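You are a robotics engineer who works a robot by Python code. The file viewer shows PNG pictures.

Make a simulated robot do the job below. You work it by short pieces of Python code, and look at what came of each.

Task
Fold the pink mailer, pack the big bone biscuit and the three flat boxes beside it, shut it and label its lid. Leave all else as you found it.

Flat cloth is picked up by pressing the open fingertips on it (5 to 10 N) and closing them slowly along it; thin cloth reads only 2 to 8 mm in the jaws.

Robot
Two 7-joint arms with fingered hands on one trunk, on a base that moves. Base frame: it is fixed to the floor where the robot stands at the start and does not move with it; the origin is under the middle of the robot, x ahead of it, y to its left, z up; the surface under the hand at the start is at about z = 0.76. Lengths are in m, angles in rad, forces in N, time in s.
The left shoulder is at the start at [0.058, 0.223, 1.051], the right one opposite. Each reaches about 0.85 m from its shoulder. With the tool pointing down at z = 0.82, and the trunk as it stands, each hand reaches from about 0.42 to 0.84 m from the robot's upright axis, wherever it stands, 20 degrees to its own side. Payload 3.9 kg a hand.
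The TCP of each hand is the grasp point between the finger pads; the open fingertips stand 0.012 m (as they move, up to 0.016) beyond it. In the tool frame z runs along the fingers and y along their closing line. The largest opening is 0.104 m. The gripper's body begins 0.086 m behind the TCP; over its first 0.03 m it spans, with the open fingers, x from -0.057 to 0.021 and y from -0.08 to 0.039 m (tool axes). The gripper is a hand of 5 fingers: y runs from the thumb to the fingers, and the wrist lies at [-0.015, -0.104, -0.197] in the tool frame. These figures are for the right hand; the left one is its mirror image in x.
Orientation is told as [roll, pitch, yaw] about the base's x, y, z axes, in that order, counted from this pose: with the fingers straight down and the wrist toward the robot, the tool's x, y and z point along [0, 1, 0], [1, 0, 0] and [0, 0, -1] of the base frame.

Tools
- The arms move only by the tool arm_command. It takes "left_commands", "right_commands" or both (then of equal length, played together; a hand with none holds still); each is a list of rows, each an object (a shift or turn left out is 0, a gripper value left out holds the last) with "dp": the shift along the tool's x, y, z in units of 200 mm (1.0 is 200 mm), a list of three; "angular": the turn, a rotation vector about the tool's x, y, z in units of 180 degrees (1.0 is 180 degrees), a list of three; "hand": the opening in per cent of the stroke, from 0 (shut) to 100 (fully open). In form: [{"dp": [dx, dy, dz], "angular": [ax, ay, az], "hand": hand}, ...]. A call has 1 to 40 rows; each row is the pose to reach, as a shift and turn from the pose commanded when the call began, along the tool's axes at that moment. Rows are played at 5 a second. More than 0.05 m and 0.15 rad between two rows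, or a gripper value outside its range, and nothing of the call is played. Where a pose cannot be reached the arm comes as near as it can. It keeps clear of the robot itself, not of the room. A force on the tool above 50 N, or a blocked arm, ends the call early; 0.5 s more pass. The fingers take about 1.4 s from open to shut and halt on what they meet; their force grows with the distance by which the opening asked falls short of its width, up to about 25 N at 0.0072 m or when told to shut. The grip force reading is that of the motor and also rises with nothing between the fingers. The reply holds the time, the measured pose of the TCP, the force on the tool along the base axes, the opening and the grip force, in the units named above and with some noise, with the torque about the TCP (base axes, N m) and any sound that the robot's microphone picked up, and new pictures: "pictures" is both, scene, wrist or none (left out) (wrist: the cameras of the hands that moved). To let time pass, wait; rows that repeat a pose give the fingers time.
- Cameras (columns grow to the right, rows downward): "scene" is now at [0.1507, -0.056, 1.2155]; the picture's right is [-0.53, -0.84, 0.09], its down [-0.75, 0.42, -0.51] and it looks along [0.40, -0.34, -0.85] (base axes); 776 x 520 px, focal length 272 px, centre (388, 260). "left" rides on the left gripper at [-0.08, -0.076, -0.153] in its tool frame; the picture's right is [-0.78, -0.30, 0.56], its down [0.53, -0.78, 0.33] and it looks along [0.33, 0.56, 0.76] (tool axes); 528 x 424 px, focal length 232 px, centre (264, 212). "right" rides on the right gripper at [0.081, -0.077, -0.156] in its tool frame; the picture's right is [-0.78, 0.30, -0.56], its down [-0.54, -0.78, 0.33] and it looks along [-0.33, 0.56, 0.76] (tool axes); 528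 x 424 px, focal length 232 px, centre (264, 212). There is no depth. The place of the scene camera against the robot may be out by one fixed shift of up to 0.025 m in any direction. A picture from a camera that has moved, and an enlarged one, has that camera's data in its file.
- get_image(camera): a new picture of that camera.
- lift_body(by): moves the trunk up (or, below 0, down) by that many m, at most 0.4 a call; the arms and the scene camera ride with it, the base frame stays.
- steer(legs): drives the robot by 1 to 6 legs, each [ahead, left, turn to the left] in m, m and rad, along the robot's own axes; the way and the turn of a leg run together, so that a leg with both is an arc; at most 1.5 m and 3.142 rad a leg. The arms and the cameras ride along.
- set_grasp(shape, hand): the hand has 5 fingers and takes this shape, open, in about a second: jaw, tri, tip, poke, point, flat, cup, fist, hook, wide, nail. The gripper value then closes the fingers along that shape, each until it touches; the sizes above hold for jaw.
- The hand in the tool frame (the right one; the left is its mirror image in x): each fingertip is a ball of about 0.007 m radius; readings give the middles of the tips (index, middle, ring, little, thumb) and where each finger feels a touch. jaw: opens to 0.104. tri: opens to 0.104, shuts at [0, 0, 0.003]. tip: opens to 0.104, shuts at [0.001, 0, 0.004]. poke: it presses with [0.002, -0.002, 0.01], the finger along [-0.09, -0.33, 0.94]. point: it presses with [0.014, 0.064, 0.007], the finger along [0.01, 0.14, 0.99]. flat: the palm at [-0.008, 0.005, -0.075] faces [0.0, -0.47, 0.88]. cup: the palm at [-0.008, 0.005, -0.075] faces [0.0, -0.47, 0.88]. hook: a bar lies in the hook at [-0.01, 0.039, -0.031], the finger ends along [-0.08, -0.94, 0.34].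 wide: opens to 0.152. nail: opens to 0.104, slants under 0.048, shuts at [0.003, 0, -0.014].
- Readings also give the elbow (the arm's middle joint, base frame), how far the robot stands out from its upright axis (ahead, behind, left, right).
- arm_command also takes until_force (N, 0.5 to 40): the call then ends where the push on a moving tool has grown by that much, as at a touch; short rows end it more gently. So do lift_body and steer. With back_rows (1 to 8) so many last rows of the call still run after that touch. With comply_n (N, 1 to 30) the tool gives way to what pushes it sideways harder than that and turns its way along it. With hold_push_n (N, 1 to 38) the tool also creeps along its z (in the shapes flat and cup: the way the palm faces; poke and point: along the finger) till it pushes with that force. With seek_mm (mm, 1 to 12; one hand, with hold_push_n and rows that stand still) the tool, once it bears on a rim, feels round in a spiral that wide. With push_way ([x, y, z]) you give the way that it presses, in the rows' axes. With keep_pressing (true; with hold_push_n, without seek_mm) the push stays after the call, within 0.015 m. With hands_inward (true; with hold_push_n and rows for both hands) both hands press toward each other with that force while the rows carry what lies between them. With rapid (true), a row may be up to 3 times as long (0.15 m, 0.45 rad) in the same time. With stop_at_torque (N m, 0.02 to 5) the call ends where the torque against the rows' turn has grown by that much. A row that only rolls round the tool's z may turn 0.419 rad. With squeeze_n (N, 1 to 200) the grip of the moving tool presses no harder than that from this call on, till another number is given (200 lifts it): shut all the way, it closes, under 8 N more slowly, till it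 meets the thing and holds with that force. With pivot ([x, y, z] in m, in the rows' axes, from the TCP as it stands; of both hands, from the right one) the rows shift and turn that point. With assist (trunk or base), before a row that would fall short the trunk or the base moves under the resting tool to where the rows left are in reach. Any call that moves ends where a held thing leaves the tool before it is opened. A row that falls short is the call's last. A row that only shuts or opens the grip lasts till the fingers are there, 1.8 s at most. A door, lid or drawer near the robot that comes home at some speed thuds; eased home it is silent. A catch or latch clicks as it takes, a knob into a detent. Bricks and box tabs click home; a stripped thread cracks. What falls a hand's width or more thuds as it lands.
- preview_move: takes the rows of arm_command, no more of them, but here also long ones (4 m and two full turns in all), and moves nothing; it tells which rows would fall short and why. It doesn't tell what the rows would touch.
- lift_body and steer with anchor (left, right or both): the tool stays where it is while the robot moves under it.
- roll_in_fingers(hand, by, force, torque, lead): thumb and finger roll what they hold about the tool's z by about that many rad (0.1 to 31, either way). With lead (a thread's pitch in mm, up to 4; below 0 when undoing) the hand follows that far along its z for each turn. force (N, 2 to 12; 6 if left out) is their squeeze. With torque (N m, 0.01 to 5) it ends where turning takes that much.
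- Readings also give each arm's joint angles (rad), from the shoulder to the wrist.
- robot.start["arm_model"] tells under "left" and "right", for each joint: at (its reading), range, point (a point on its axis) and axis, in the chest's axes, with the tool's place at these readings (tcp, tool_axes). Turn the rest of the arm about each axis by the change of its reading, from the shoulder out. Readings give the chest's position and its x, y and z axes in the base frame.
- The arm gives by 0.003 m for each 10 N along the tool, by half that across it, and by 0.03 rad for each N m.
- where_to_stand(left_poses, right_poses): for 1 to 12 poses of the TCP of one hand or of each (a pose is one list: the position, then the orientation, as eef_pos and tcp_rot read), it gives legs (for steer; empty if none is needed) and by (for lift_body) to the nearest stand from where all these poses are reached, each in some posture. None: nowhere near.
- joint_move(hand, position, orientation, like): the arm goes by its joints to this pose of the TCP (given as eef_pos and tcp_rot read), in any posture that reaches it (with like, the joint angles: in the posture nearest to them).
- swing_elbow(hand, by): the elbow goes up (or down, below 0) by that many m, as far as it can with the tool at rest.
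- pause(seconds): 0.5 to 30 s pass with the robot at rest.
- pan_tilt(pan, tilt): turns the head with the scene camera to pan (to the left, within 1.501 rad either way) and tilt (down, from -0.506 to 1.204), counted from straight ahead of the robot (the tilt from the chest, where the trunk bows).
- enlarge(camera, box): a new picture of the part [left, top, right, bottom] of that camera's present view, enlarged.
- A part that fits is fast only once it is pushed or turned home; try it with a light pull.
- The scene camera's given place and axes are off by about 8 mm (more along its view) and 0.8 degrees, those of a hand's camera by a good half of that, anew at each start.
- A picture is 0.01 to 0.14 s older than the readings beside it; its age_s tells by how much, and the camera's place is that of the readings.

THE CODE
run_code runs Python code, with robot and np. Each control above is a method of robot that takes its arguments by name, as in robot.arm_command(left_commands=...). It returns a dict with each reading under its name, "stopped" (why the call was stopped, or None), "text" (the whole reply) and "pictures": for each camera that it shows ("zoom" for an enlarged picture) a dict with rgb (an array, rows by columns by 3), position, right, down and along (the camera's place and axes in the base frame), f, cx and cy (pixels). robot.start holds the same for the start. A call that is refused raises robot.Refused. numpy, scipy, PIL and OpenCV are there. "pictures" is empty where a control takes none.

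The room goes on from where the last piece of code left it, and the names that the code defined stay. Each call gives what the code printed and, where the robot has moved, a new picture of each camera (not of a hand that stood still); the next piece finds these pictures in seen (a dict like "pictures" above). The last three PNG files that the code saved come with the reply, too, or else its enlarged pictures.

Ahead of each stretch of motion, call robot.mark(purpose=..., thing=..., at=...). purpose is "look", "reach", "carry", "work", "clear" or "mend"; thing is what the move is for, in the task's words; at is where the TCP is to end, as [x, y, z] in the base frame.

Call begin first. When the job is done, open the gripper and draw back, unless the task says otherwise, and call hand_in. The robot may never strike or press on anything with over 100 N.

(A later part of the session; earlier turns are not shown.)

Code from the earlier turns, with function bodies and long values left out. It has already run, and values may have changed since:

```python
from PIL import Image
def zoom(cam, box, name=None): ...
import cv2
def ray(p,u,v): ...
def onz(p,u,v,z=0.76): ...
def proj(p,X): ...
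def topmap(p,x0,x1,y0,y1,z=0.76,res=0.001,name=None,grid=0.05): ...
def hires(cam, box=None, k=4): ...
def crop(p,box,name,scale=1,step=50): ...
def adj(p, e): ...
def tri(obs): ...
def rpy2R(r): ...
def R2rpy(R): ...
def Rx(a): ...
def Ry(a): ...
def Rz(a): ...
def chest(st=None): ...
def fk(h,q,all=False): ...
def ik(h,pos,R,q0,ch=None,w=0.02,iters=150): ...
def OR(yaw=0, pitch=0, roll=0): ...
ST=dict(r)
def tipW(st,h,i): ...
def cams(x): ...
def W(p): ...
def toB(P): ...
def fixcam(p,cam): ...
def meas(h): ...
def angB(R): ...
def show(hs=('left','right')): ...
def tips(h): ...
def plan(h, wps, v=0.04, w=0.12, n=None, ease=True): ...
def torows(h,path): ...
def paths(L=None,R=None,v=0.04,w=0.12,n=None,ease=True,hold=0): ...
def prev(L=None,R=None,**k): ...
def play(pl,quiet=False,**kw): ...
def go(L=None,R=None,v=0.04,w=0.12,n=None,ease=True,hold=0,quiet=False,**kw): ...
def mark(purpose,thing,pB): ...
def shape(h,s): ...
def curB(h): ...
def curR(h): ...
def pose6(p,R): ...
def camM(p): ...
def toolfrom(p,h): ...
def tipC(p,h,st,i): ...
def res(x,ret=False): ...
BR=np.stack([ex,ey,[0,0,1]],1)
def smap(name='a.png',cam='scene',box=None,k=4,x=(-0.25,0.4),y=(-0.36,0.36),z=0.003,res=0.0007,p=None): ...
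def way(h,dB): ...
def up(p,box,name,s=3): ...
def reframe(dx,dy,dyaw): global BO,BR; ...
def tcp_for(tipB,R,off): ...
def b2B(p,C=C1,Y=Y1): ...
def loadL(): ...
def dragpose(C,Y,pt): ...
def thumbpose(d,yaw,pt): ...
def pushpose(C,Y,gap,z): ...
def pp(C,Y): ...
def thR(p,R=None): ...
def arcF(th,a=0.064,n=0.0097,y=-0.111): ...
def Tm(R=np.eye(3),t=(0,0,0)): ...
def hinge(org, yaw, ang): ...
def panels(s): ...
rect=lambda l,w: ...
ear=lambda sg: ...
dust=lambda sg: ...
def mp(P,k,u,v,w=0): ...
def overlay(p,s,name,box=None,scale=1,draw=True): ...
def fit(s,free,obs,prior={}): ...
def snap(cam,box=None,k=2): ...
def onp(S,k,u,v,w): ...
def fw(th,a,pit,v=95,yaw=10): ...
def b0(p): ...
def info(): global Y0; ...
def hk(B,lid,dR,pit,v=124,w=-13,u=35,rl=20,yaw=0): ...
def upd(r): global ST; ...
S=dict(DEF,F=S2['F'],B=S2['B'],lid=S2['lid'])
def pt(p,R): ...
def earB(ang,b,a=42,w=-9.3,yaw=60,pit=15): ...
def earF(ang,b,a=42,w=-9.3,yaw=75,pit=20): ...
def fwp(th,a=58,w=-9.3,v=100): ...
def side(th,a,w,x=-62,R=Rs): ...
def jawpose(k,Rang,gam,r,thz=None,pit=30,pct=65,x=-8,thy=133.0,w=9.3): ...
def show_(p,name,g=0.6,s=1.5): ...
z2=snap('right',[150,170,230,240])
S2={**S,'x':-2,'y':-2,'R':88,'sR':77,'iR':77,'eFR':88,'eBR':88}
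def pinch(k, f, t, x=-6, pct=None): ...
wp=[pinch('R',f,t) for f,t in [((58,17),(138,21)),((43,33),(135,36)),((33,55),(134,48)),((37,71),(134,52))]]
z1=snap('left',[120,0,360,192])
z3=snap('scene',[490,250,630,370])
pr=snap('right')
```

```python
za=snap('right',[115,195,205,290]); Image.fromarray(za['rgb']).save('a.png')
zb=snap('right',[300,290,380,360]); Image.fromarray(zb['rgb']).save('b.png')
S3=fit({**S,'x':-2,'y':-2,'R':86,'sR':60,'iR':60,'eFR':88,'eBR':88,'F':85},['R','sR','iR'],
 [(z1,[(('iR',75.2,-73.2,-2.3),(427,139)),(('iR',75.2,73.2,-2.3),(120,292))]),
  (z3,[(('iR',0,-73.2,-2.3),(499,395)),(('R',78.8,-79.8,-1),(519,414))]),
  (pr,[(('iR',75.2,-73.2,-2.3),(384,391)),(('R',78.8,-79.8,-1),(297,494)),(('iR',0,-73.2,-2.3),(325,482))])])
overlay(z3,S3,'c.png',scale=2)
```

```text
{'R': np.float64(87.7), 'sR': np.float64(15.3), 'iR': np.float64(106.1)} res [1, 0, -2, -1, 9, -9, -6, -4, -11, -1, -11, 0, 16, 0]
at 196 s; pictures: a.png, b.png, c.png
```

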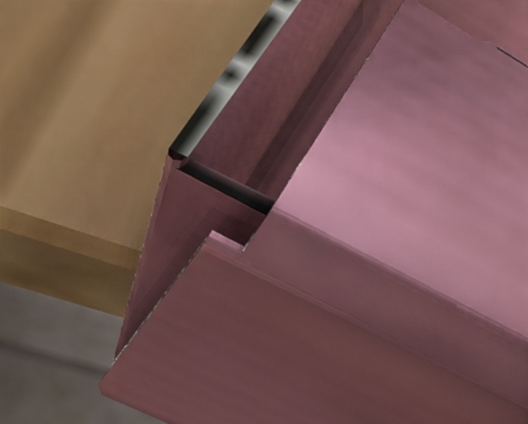

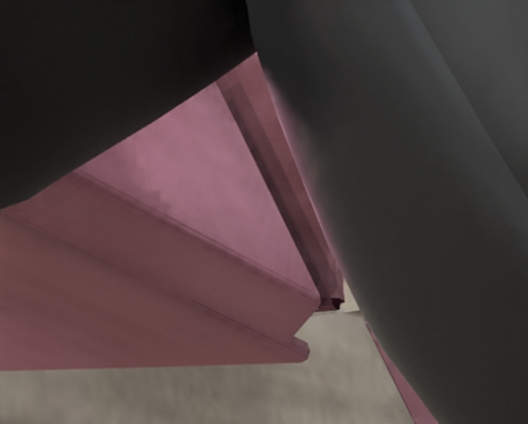

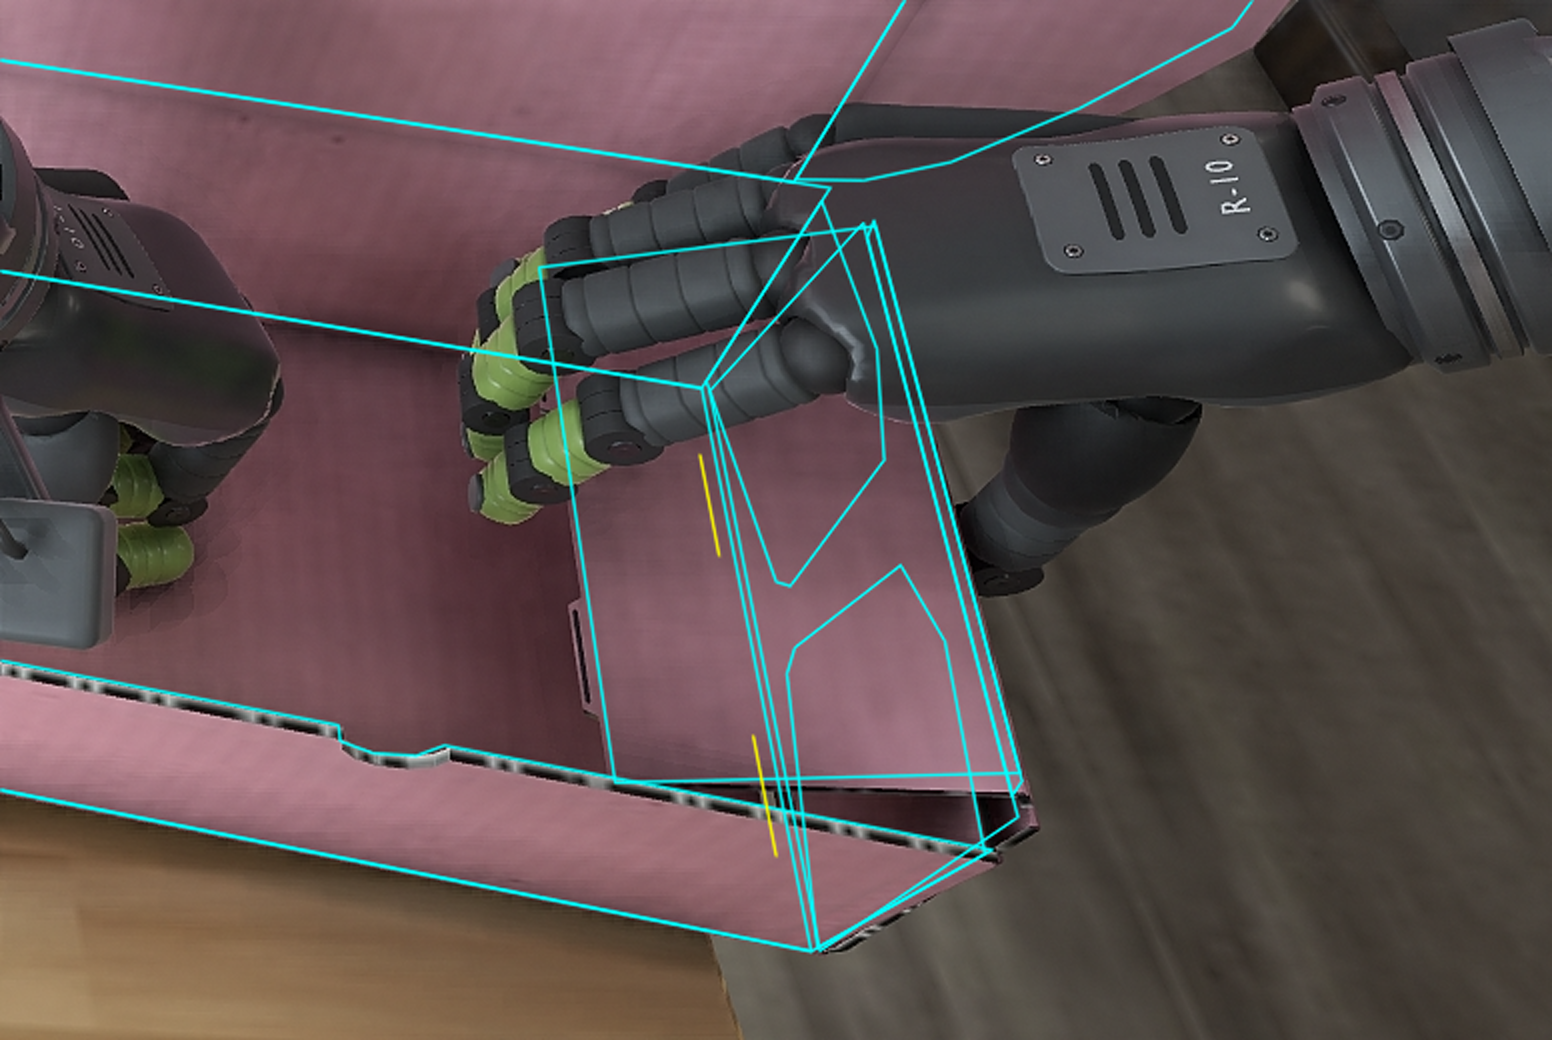

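```python
zl=snap('left',[140,0,340,160]); zs=snap('scene',[500,260,630,370])
Image.fromarray(cv2.resize(zl['rgb'],None,fx=2,fy=2,interpolation=cv2.INTER_CUBIC)).save('a.png')
Image.fromarray(cv2.resize(zs['rgb'],None,fx=2,fy=2,interpolation=cv2.INTER_CUBIC)).save('b.png')
def onx(p,uv,x,ax=0):
    o,d=ray(p,*uv); o=toB(o)*1000; d=d@BR
    return np.round(o+d*(x-o[ax])/d[ax],1)
print('stall tab', np.round(1000*toB(tri([(zl,(392,260)),(zs,(299.5,342))])),1))
for x in (69,71,73): print(onx(zl,(183,341),x))
for x in (-30,-28,-26): print(onx(zl,(392,260),x))
zz=snap('left',[250,55,330,120]); Image.fromarray(cv2.resize(zz['rgb'],None,fx=2,fy=2,interpolation=cv2.INTER_CUBIC)).save('c.png')
```

```text
stall tab [-30.9 -92.7   9.2]
[ 69.  -91.1  15.2]
[ 71.  -93.   13.7]
[ 73.  -94.9  12.2]
[-30.  -94.6   7.5]
[-28.  -98.7   4.2]
[ -26.  -102.8    0.9]
at 196 s; pictures: a.png, b.png, c.png
```

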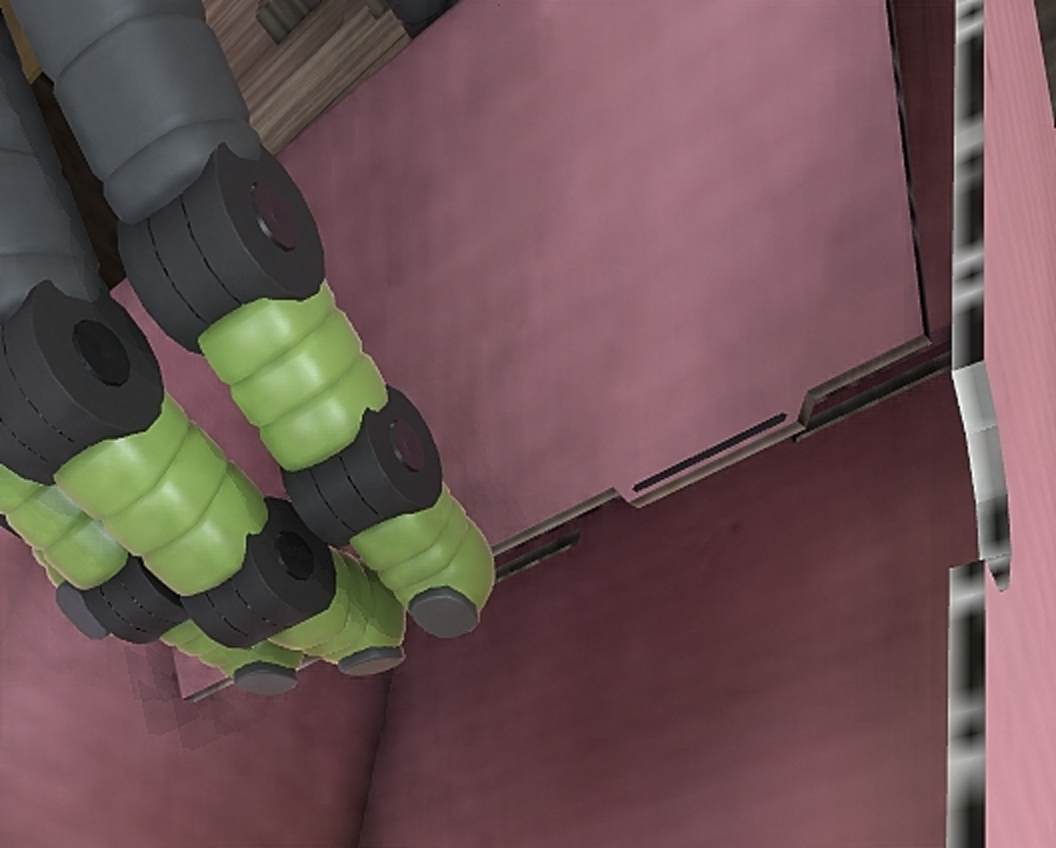

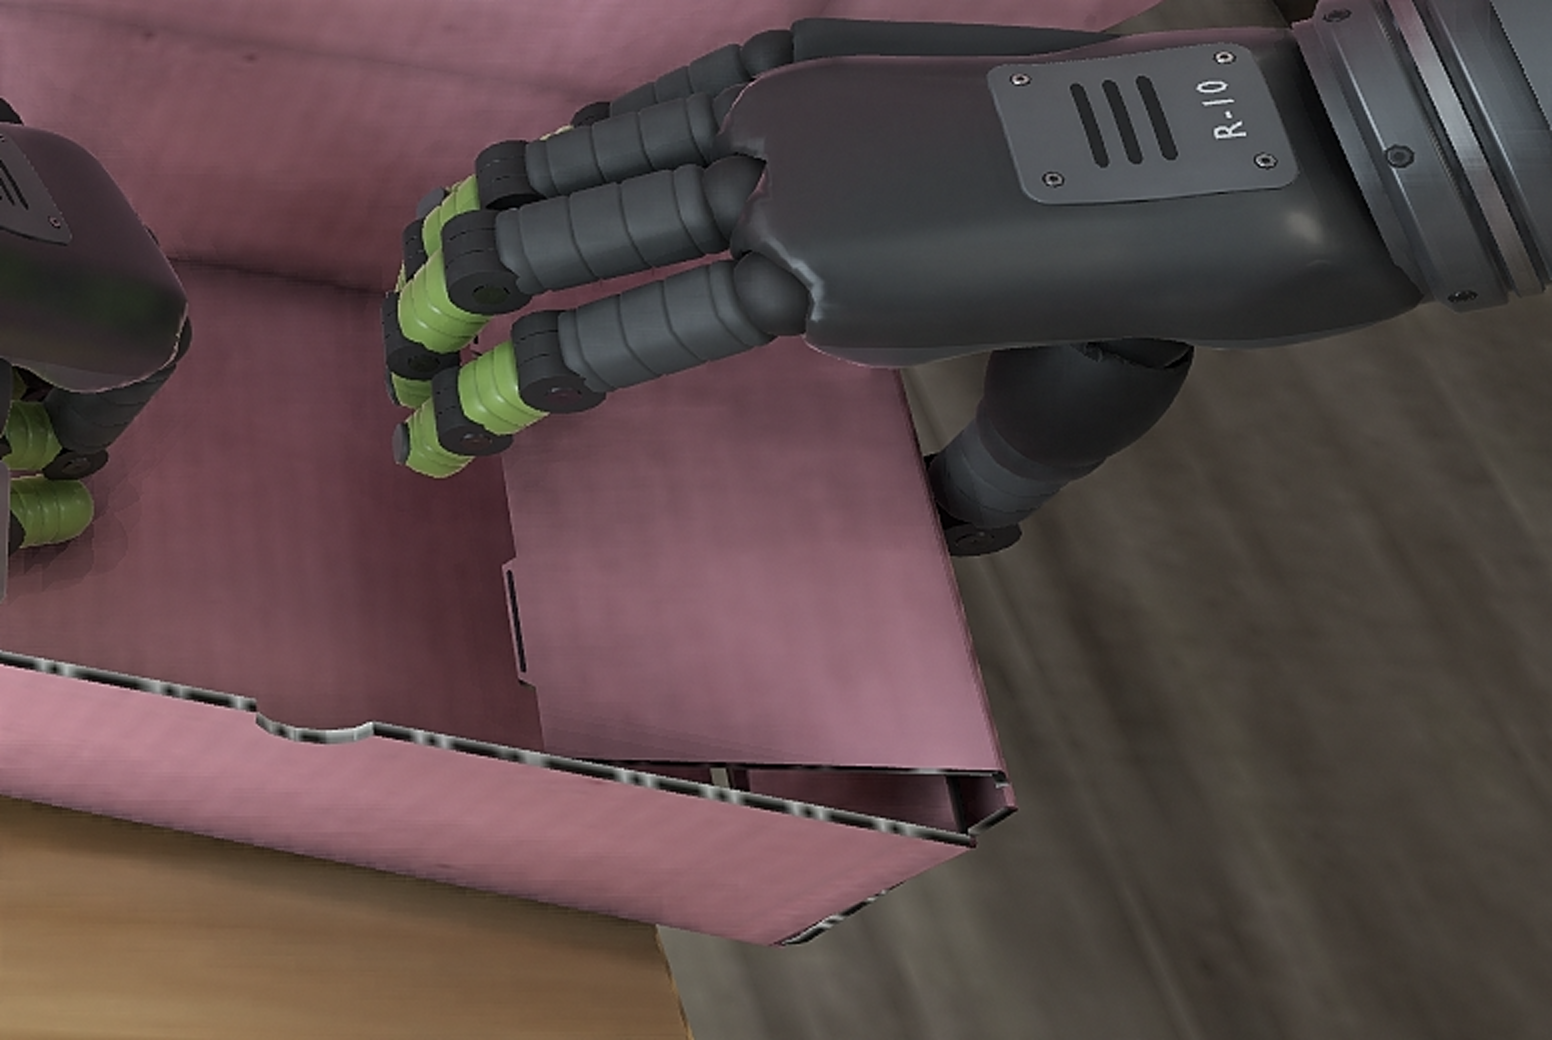

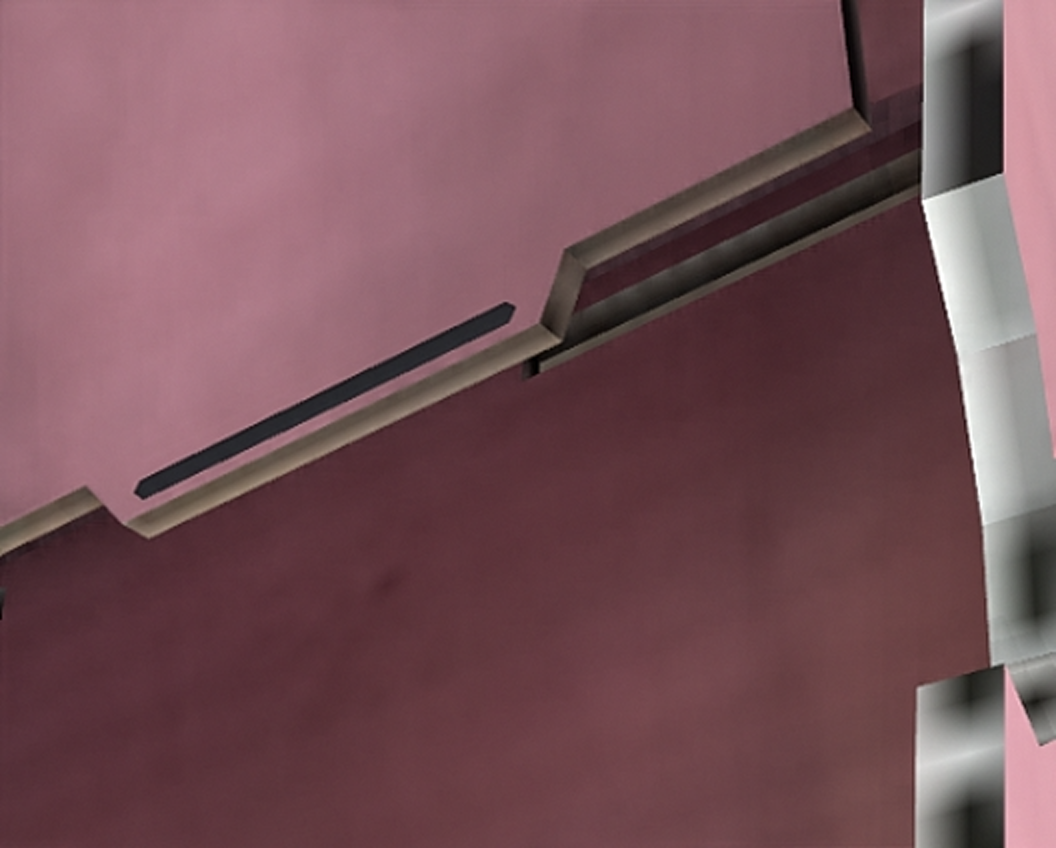

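```python
def fin(th,r=61,w=9.3,h=(117,83)):
    a=np.radians(th); return (h[0]-r*np.sin(a)-w*np.cos(a), h[1]-r*np.cos(a)+w*np.sin(a)+3)
wp=[pinch('R',(56,70),(135,52))]+[pinch('R',fin(th),t) for th,t in [(55,(135,50)),(45,(135,44)),(35,(135,36)),(25,(134.5,31)),(15,(134,28))]]
for w_ in wp: print(np.round(w_[0]*1000),round(w_[2]))
mark('work','pink mailer: right inner wall',wp[-1][0])
r=go(R=wp,n=14,hold=1)
print(tips('right'))
zl=snap('left',[140,0,340,160]); zs=snap('scene',[500,260,630,370])
Image.fromarray(cv2.resize(zl['rgb'],None,fx=2,fy=2,interpolation=cv2.INTER_CUBIC)).save('a.png')
Image.fromarray(zs['rgb']).save('b.png')
```

```text
[ -6. -96.  65.] 63
[ -6. -98.  58.] 57
[  -6. -101.   50.] 51
[  -6. -105.   42.] 44
[  -6. -108.   36.] 35
[  -6. -113.   32.] 26
t 199.4 stopped: None
right B [  -5.6 -112.3   32.4] ypr [89.9  1.6 -0.1] err [0.4 0.5 0.1] F [0.6 0.2 1.5] gap 0.0238 ff 2.6 q [ 0.28  1.04 -0.2   1.59  1.69 -1.4  -1.26] elb [-0.28 -0.31  0.22]
  > left_still pressing with: 16
  > left_touch: [-, -, -, -, [-0.0158, 0.0147, -0.0116]]
  > right_touch: [[0.0063, 0.0118, 0.0048], -, [-0.0281, 0.0108, 0.0023], -, [-0.0005, -0.011, 0.003]]
  > right joints allow a turn about the tool's z of: [2.618, -2.269]
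[[ -12.3  -94.    28.7]
 [   5.5  -92.4   29.6]
 [  23.   -95.1   32.6]
 [  37.5  -94.1   44.5]
 [  -5.4 -130.5   29.9]]
at 199 s; pictures: scene, right, a.png, b.png
```

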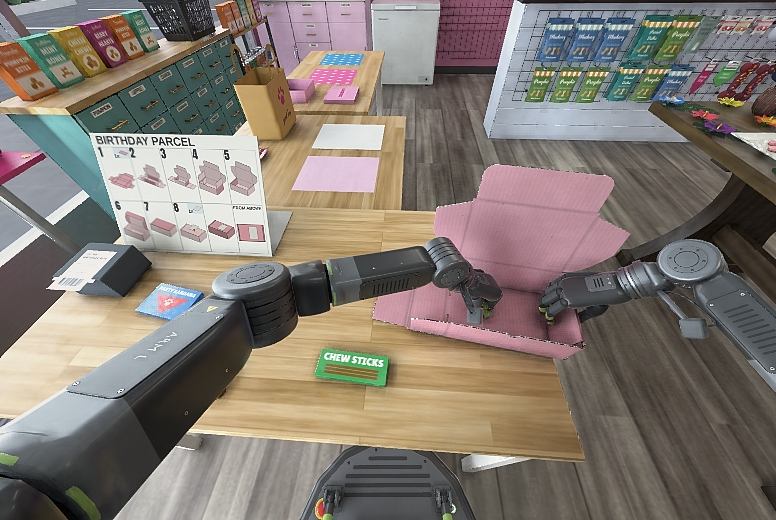

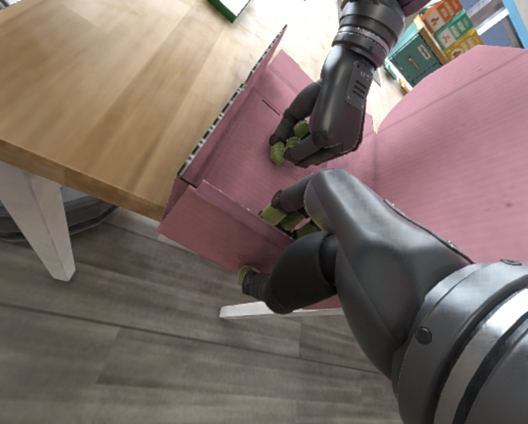

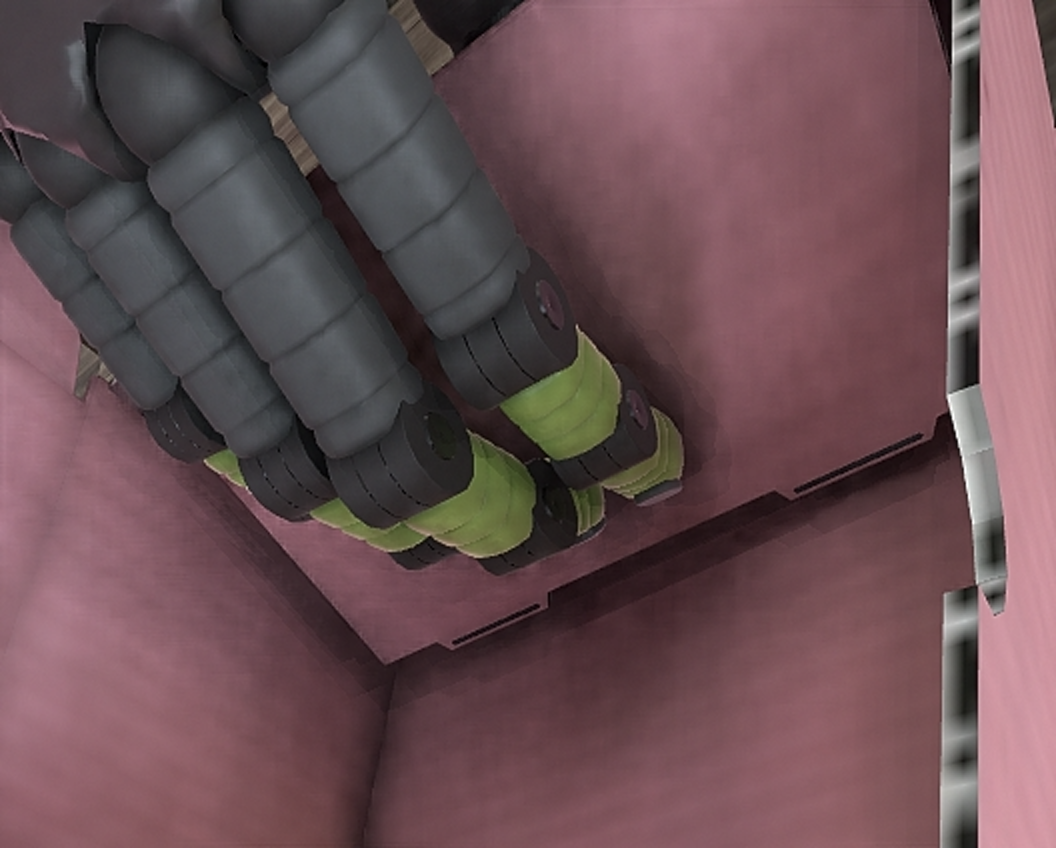

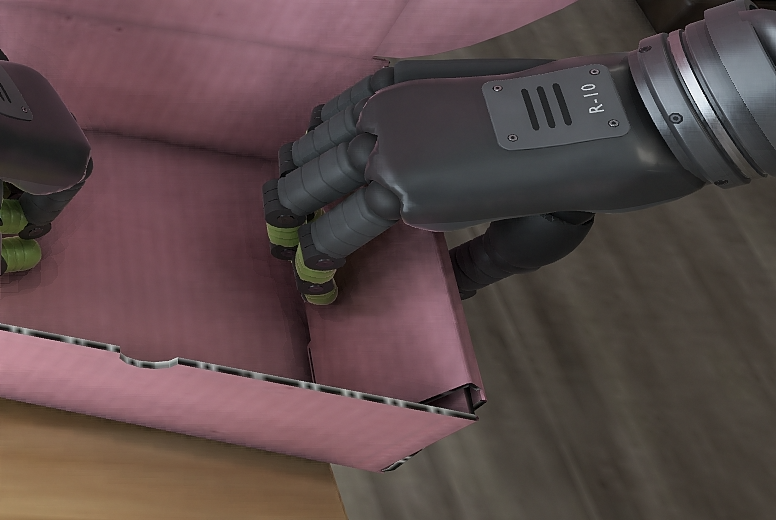

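```python
wp=[((-0.006,-0.1145,0.029),OR(90,1),17),((-0.006,-0.1165,0.028),OR(90,0),8)]
mark('work','pink mailer: right inner wall',wp[-1][0])
r=go(R=wp,n=5,hold=2,ease=False)
print(tips('right'),tips('left')[4])
zl=snap('left',[140,0,340,160]); zs=snap('scene',[500,260,630,370])
Image.fromarray(cv2.resize(zl['rgb'],None,fx=2,fy=2,interpolation=cv2.INTER_CUBIC)).save('a.png')
Image.fromarray(zs['rgb']).save('b.png')
```

```text
t 201.3 stopped: None
right B [  -5.6 -119.5   26.1] ypr [89.7 -0.7 -0.2] err [ 0.4 -3.  -1.9] F [-0.9 -6.2  2.3] gap 0.0122 ff 15.6 q [ 0.28  1.04 -0.22  1.6   1.66 -1.39 -1.25] elb [-0.28 -0.31  0.22]
  > left_mean force: [2.86, 4.44, 16.33]
  > left_still pressing with: 16
  > left_touch: [-, -, -, -, [-0.0162, 0.0166, -0.0121]]
  > right_mean force: [-3.95, -5.04, 1.66]
  > right_touch: [[0.0057, 0.0061, 0.0028], [-0.0115, 0.0061, 0.0033], -, -, [0.001, -0.004, 0.0012]]
  > right joints allow a turn about the tool's z of: [2.618, -2.269]
[[ -11.1 -109.8   23.1]
 [   5.7 -107.7   23.6]
 [  21.6 -107.3   27.3]
 [  38.  -107.    38.2]
 [  -5.5 -128.7   25.5]] [-8.9 30.3 11.3]
at 201 s; pictures: scene, right, left, a.png, b.png
```

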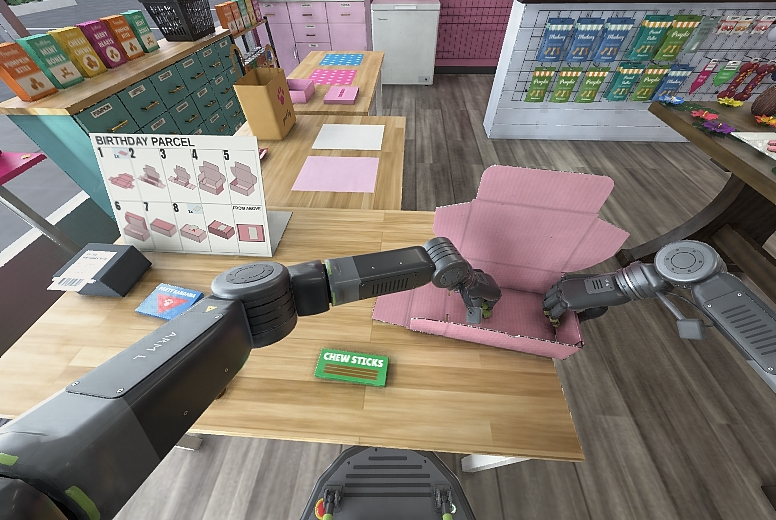

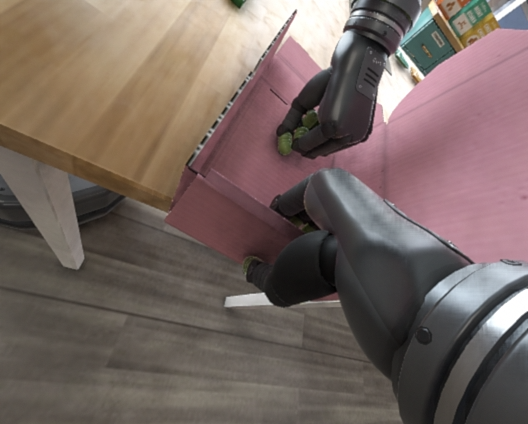

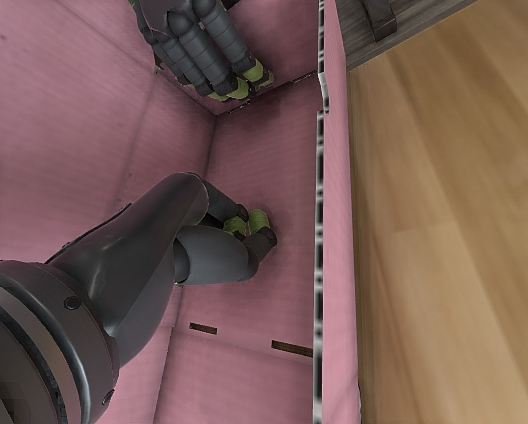

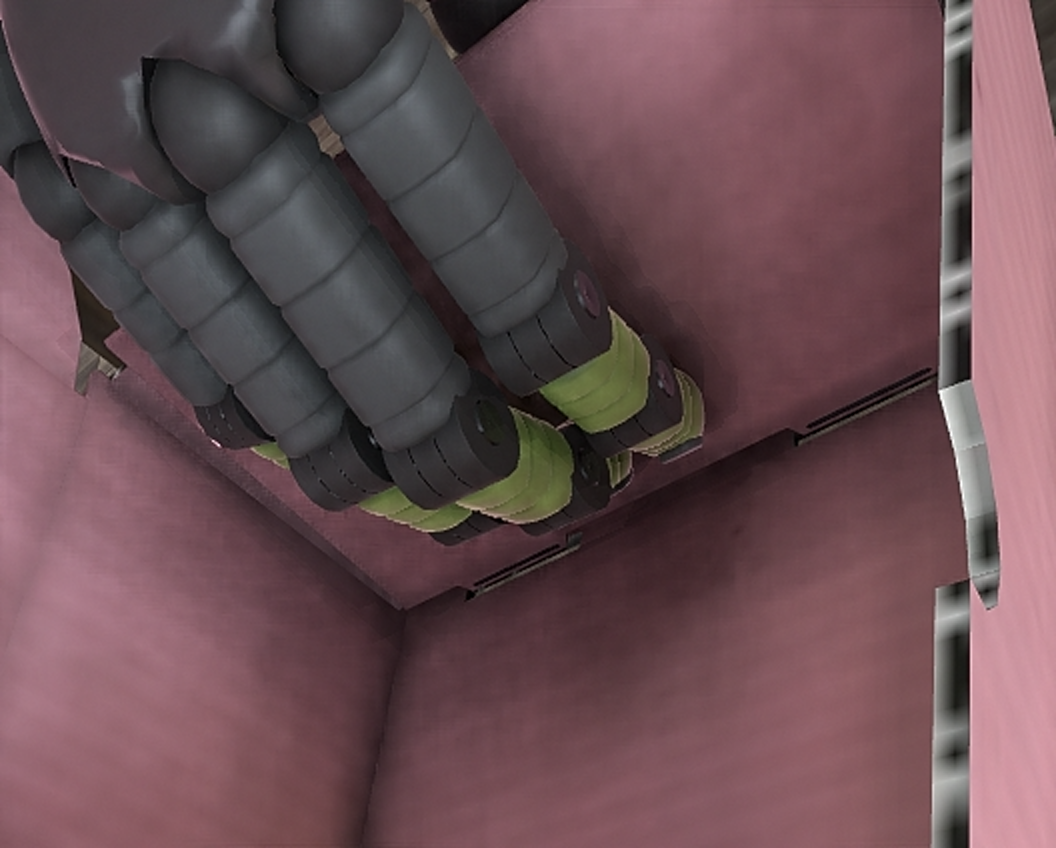

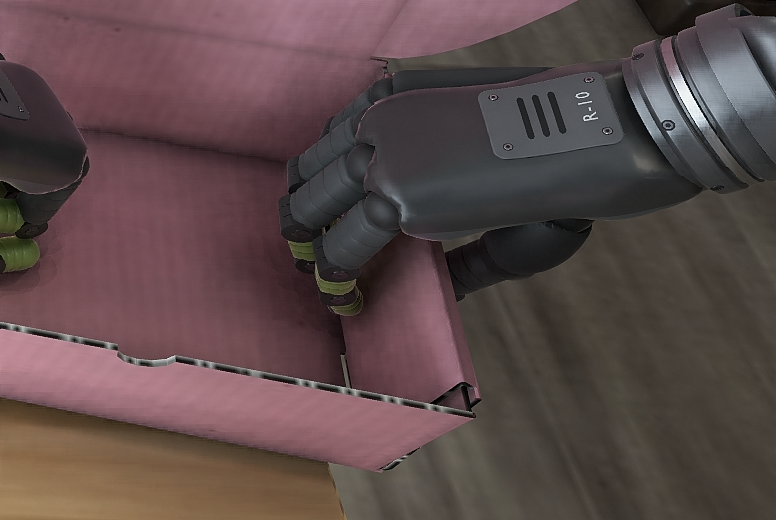

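```python
print(ST['text'])
zz=snap('left',[280,55,330,95]); Image.fromarray(cv2.resize(zz['rgb'],None,fx=2,fy=2,interpolation=cv2.INTER_CUBIC)).save('a.png')
zy=snap('left',[208,85,258,125]); Image.fromarray(cv2.resize(zy['rgb'],None,fx=2,fy=2,interpolation=cv2.INTER_CUBIC)).save('b.png')
zx=snap('scene',[545,320,590,360]); Image.fromarray(zx['rgb']).save('c.png')
```

```text
time: 201.3
left_eef_pos: [0.274, -0.626, 0.7516]
left_tcp_rot: [-0.007, 0.002, -1.663]
left_contact_force: [2.5, 4.0, 16.1]
left_mean force: [2.86, 4.44, 16.33]
left_still pressing with: 16
left_moment: [-0.29, 0.27, -0.05]
left_finger_gap: 0.0003
left_finger_force: 0.0
left_shape: fist
left_fingertips: [[-0.0063, -0.0047, -0.0583], [0.0095, -0.0072, -0.0584], [0.0246, -0.0095, -0.063], [0.0366, -0.0101, -0.0672], [-0.0187, 0.0179, -0.0196]]
left_touch: [-, -, -, -, [-0.0162, 0.0166, -0.0121]]
left_joint angles: [1.166, -0.093, -1.546, 1.136, 1.176, -0.798, -0.086]
left_elbow: [0.2925, -0.2232, 0.9981]
right_eef_pos: [0.1753, -0.7698, 0.7861]
right_tcp_rot: [-0.003, 0.013, 0.991]
right_contact_force: [-4.1, -4.7, 2.3]
right_mean force: [-3.95, -5.04, 1.66]
right_moment: [0.03, 0.0, 0.03]
right_finger_gap: 0.0122
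right_finger_force: 15.6
right_shape: jaw
right_fingertips: [[0.0056, 0.0097, 0.0029], [-0.0112, 0.0119, 0.0024], [-0.0271, 0.0123, -0.0013], [-0.0435, 0.0126, -0.0121], [-0.0001, -0.0092, 0.0007]]
right_touch: [[0.0057, 0.0061, 0.0028], [-0.0115, 0.0061, 0.0033], -, -, [0.001, -0.004, 0.0012]]
right_joint angles: [0.281, 1.045, -0.22, 1.597, 1.655, -1.393, -1.253]
right_elbow: [-0.157, -0.7818, 0.9847]
right joints allow a turn about the tool's z of: [2.618, -2.269]
trunk travel left (down, up): [-0.26, 0.131]
robot x, y, heading: [-0.0654, -0.2762, -0.348]
stands out: [0.505, 0.39, 0.281, 0.575]
chest position: [-0.0776, -0.2739, 1.1456]
chest axes: [[0.9378, -0.3415, -0.0623], [0.3422, 0.9396, 0.0017], [0.058, -0.0229, 0.9981]]
head pan, tilt: [0.0, 0.801]
at 201 s; pictures: a.png, b.png, c.png
```

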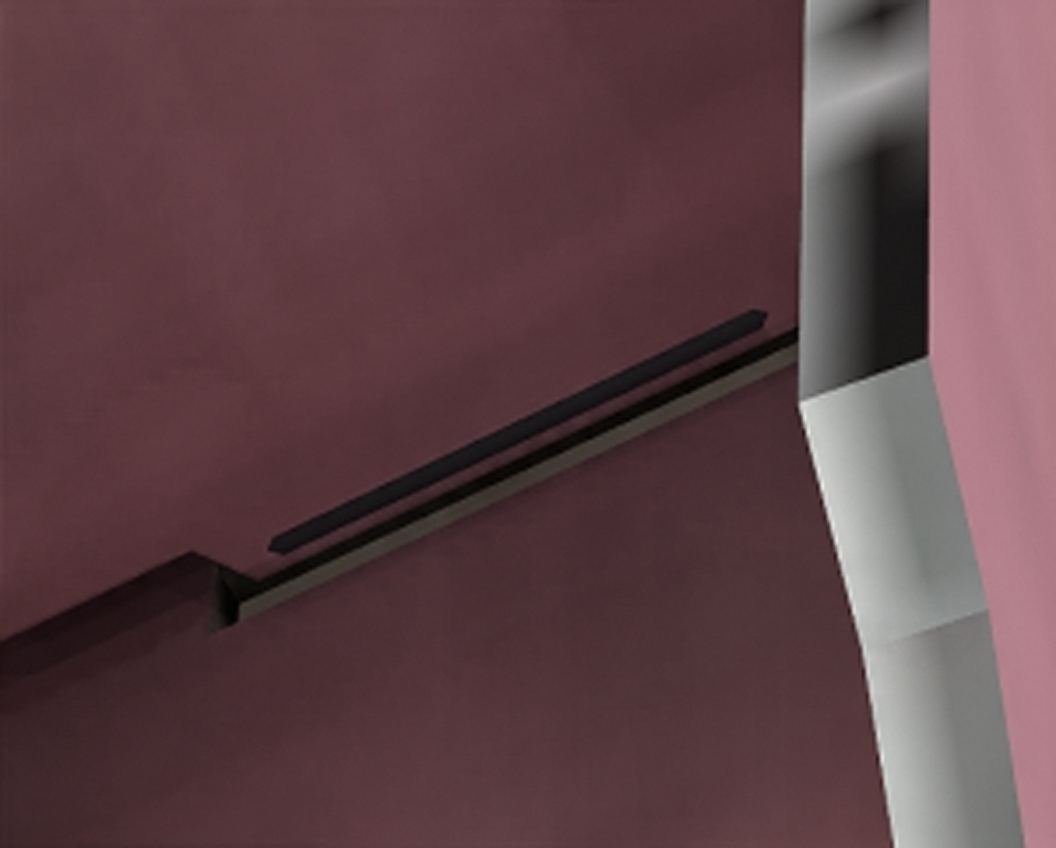

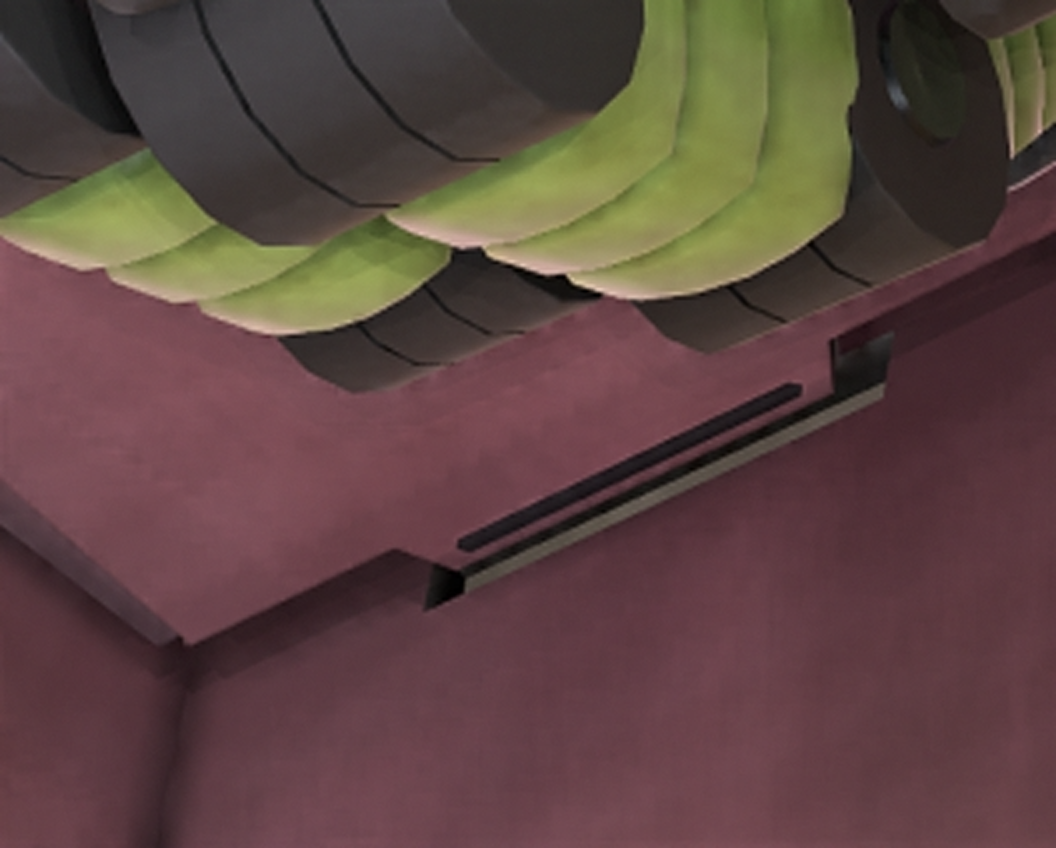

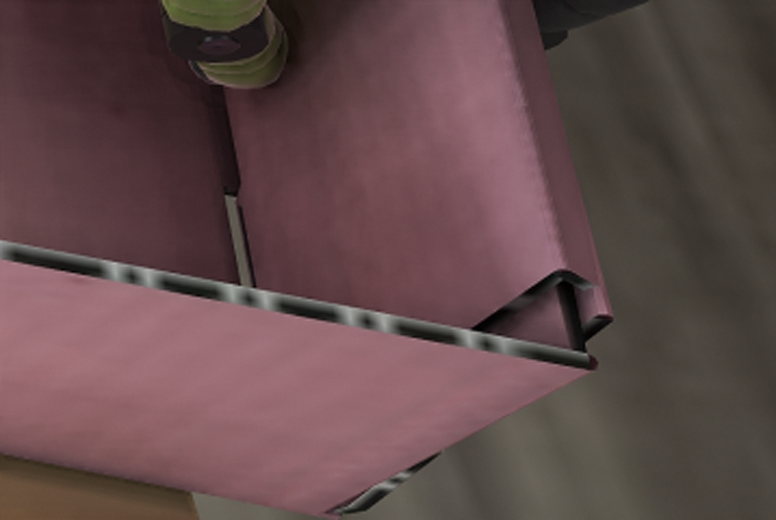

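```python
mark('work','pink mailer: right tabs into their slots',(-0.006,-0.117,0.020))
r=go(R=[((-0.006,-0.117,0.020),OR(90,0),8)],n=4,hold=2,ease=False)
print(tips('right'),tips('left')[4])
zz=snap('left',[280,55,330,95]); Image.fromarray(cv2.resize(zz['rgb'],None,fx=2,fy=2,interpolation=cv2.INTER_CUBIC)).save('a.png')
zy=snap('left',[208,85,258,125]); Image.fromarray(cv2.resize(zy['rgb'],None,fx=2,fy=2,interpolation=cv2.INTER_CUBIC)).save('b.png')
zx=snap('scene',[545,320,590,360]); Image.fromarray(zx['rgb']).save('c.png')
```

```text
t 203.1 stopped: None
right B [  -5.6 -119.8   25. ] ypr [89.9 -0.7 -0.3] err [ 0.4 -2.8  5. ] F [-3.5 -5.  14.1] gap 0.0128 ff 16.6 q [ 0.28  1.04 -0.22  1.59  1.66 -1.39 -1.26] elb [-0.28 -0.31  0.22]
  > left_mean force: [2.49, 3.06, 13.7]
  > left_still pressing with: 16
  > left_touch: [-, -, -, -, [-0.0154, 0.0158, -0.0134]]
  > right_mean force: [-5.32, -2.31, 14.71]
  > right_touch: [[0.0062, 0.0059, 0.0033], [-0.0112, 0.0055, 0.0019], [-0.0259, 0.0058, -0.001], [-0.0424, 0.006, -0.0121], [-0.0002, -0.0044, 0.0013]]
  > right joints allow a turn about the tool's z of: [2.618, -2.269]
[[ -11.2 -110.1   22. ]
 [   5.1 -108.9   22.2]
 [  21.5 -107.5   26.3]
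 [  37.  -107.9   36.7]
 [  -5.5 -129.    24.4]] [-10.7  30.9   9.7]
at 203 s; pictures: scene, left, a.png, b.png, c.png
```

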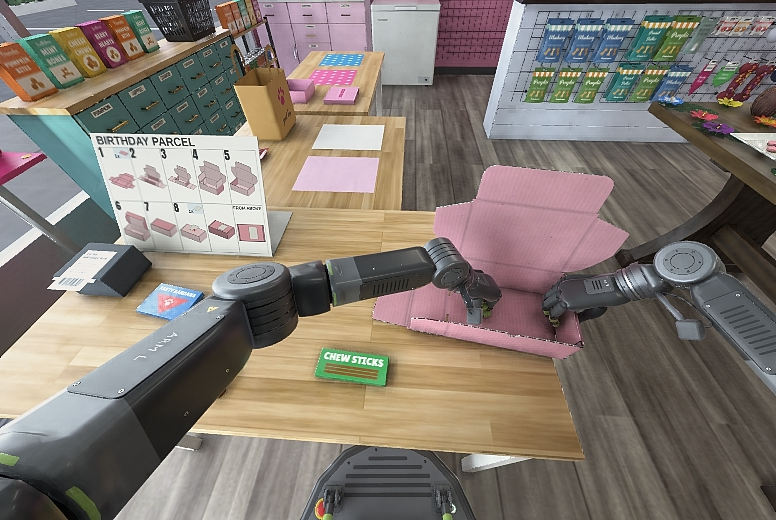

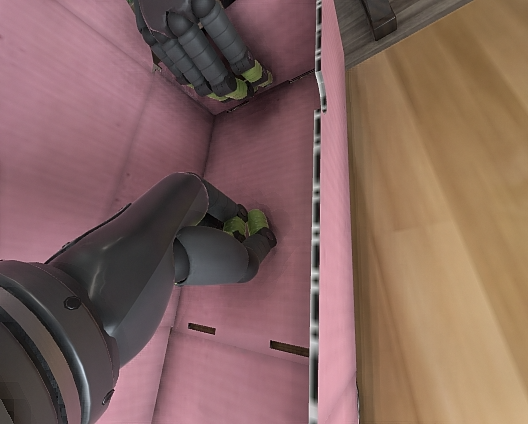

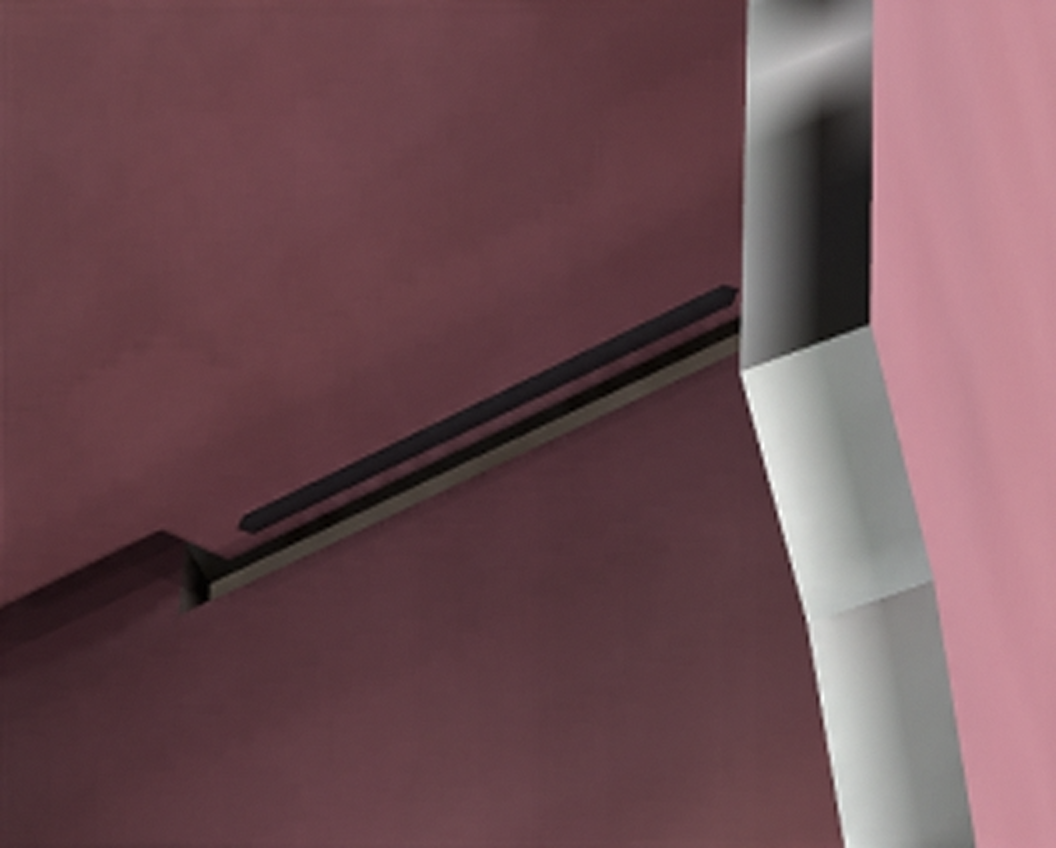

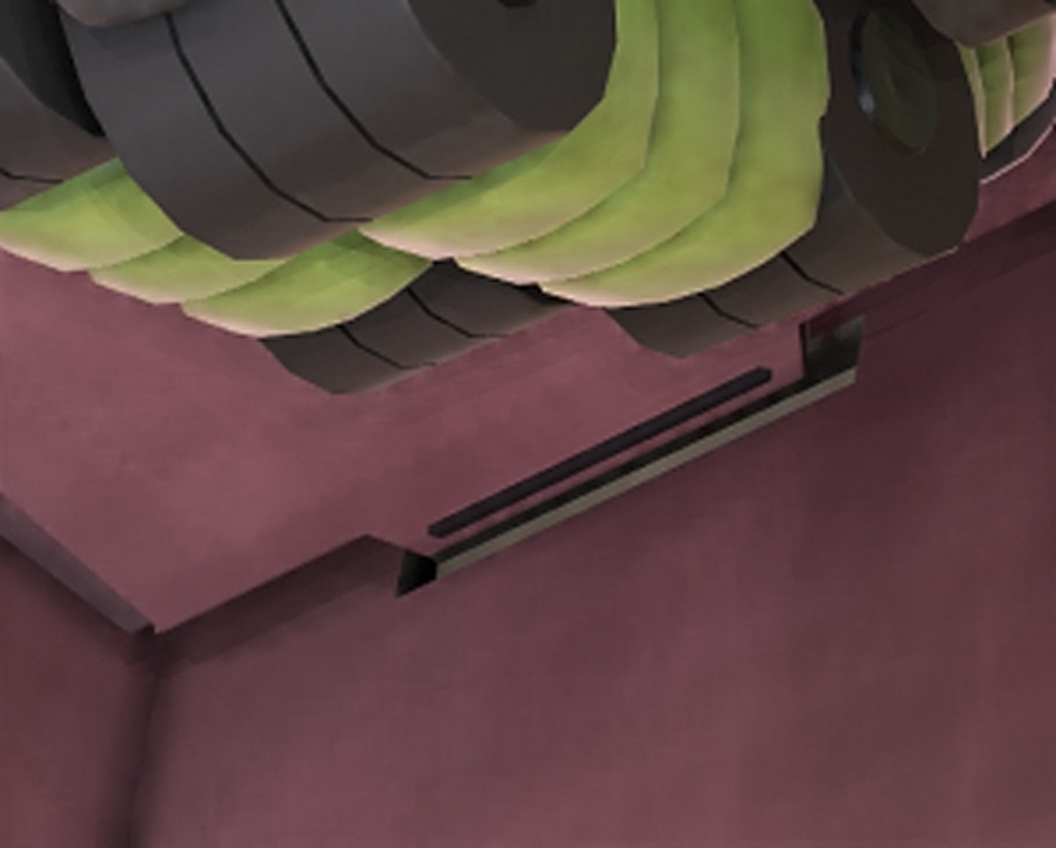

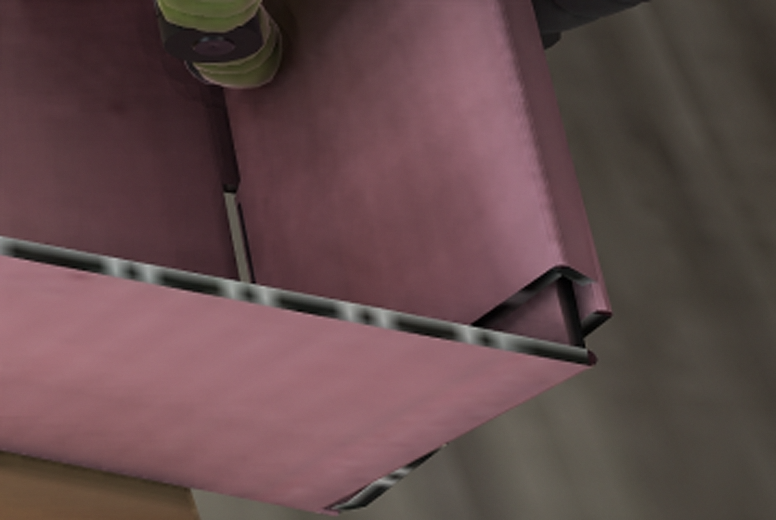

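```python
wp=[((-0.006,-0.1175,0.025),OR(90,0),12),((-0.020,-0.1175,0.021),OR(90,-2,8),12),((-0.022,-0.1175,0.021),OR(90,-3,12),12)]
prev(R=wp+[((-0.022,-0.1175,0.021),OR(90,-3,22),12)],n=10)
mark('work','pink mailer: right tabs into their slots',wp[-1][0])
r=go(R=wp,n=8,hold=2)
print(tips('right'),tips('left')[4]); print(np.array(ST['right_moment'])@BR)
zz=snap('left',[280,55,330,95]); Image.fromarray(zz['rgb']).save('a.png')
zl=snap('left',[140,0,340,160]); Image.fromarray(cv2.resize(zl['rgb'],None,fx=2,fy=2,interpolation=cv2.INTER_CUBIC)).save('b.png')
zx=snap('scene',[500,230,660,370]); Image.fromarray(zx['rgb']).save('c.png')
```

```text
rows [10] every row is in reach
right fingertips at the last pose, as now bent (base frame): [[0.162, -0.748, 0.777], [0.176, -0.757, 0.772], [0.19, -0.765, 0.769], [0.205, -0.775, 0.773], [0.157, -0.768, 0.778]]
t 205.6 stopped: None
right B [ -19.8 -118.    19.1] ypr [90.1 -3.4 12.3] err [ 2.2 -0.5 -1.9] F [ 1.5 -2.   1. ] gap 0.011 ff 2.8 q [ 0.43  0.99 -0.34  1.48  1.65 -1.57 -1.15] elb [-0.26 -0.29  0.22]
  > left_mean force: [2.01, 6.52, 17.18]
  > left_still pressing with: 16
  > left_touch: [-, -, -, -, [-0.0157, 0.016, -0.0131]]
  > right_mean force: [0.59, -2.82, 0.52]
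  > right_touch: [[0.0053, 0.0049, 0.0036], -, [-0.0283, 0.0049, 0.001], -, [-0.0007, -0.0045, 0.0023]]
  > right joints allow a turn about the tool's z of: [2.443, -2.094]
[[ -26.9 -107.4   17.5]
 [  -9.5 -106.8   12.6]
 [   7.1 -107.2   13.2]
 [  24.4 -106.    20.7]
 [ -19.8 -129.    17.2]] [-10.2  31.1  12.2]
[0.0084 0.0054 0.03  ]
at 206 s; pictures: scene, right, left, a.png, b.png, c.png
```

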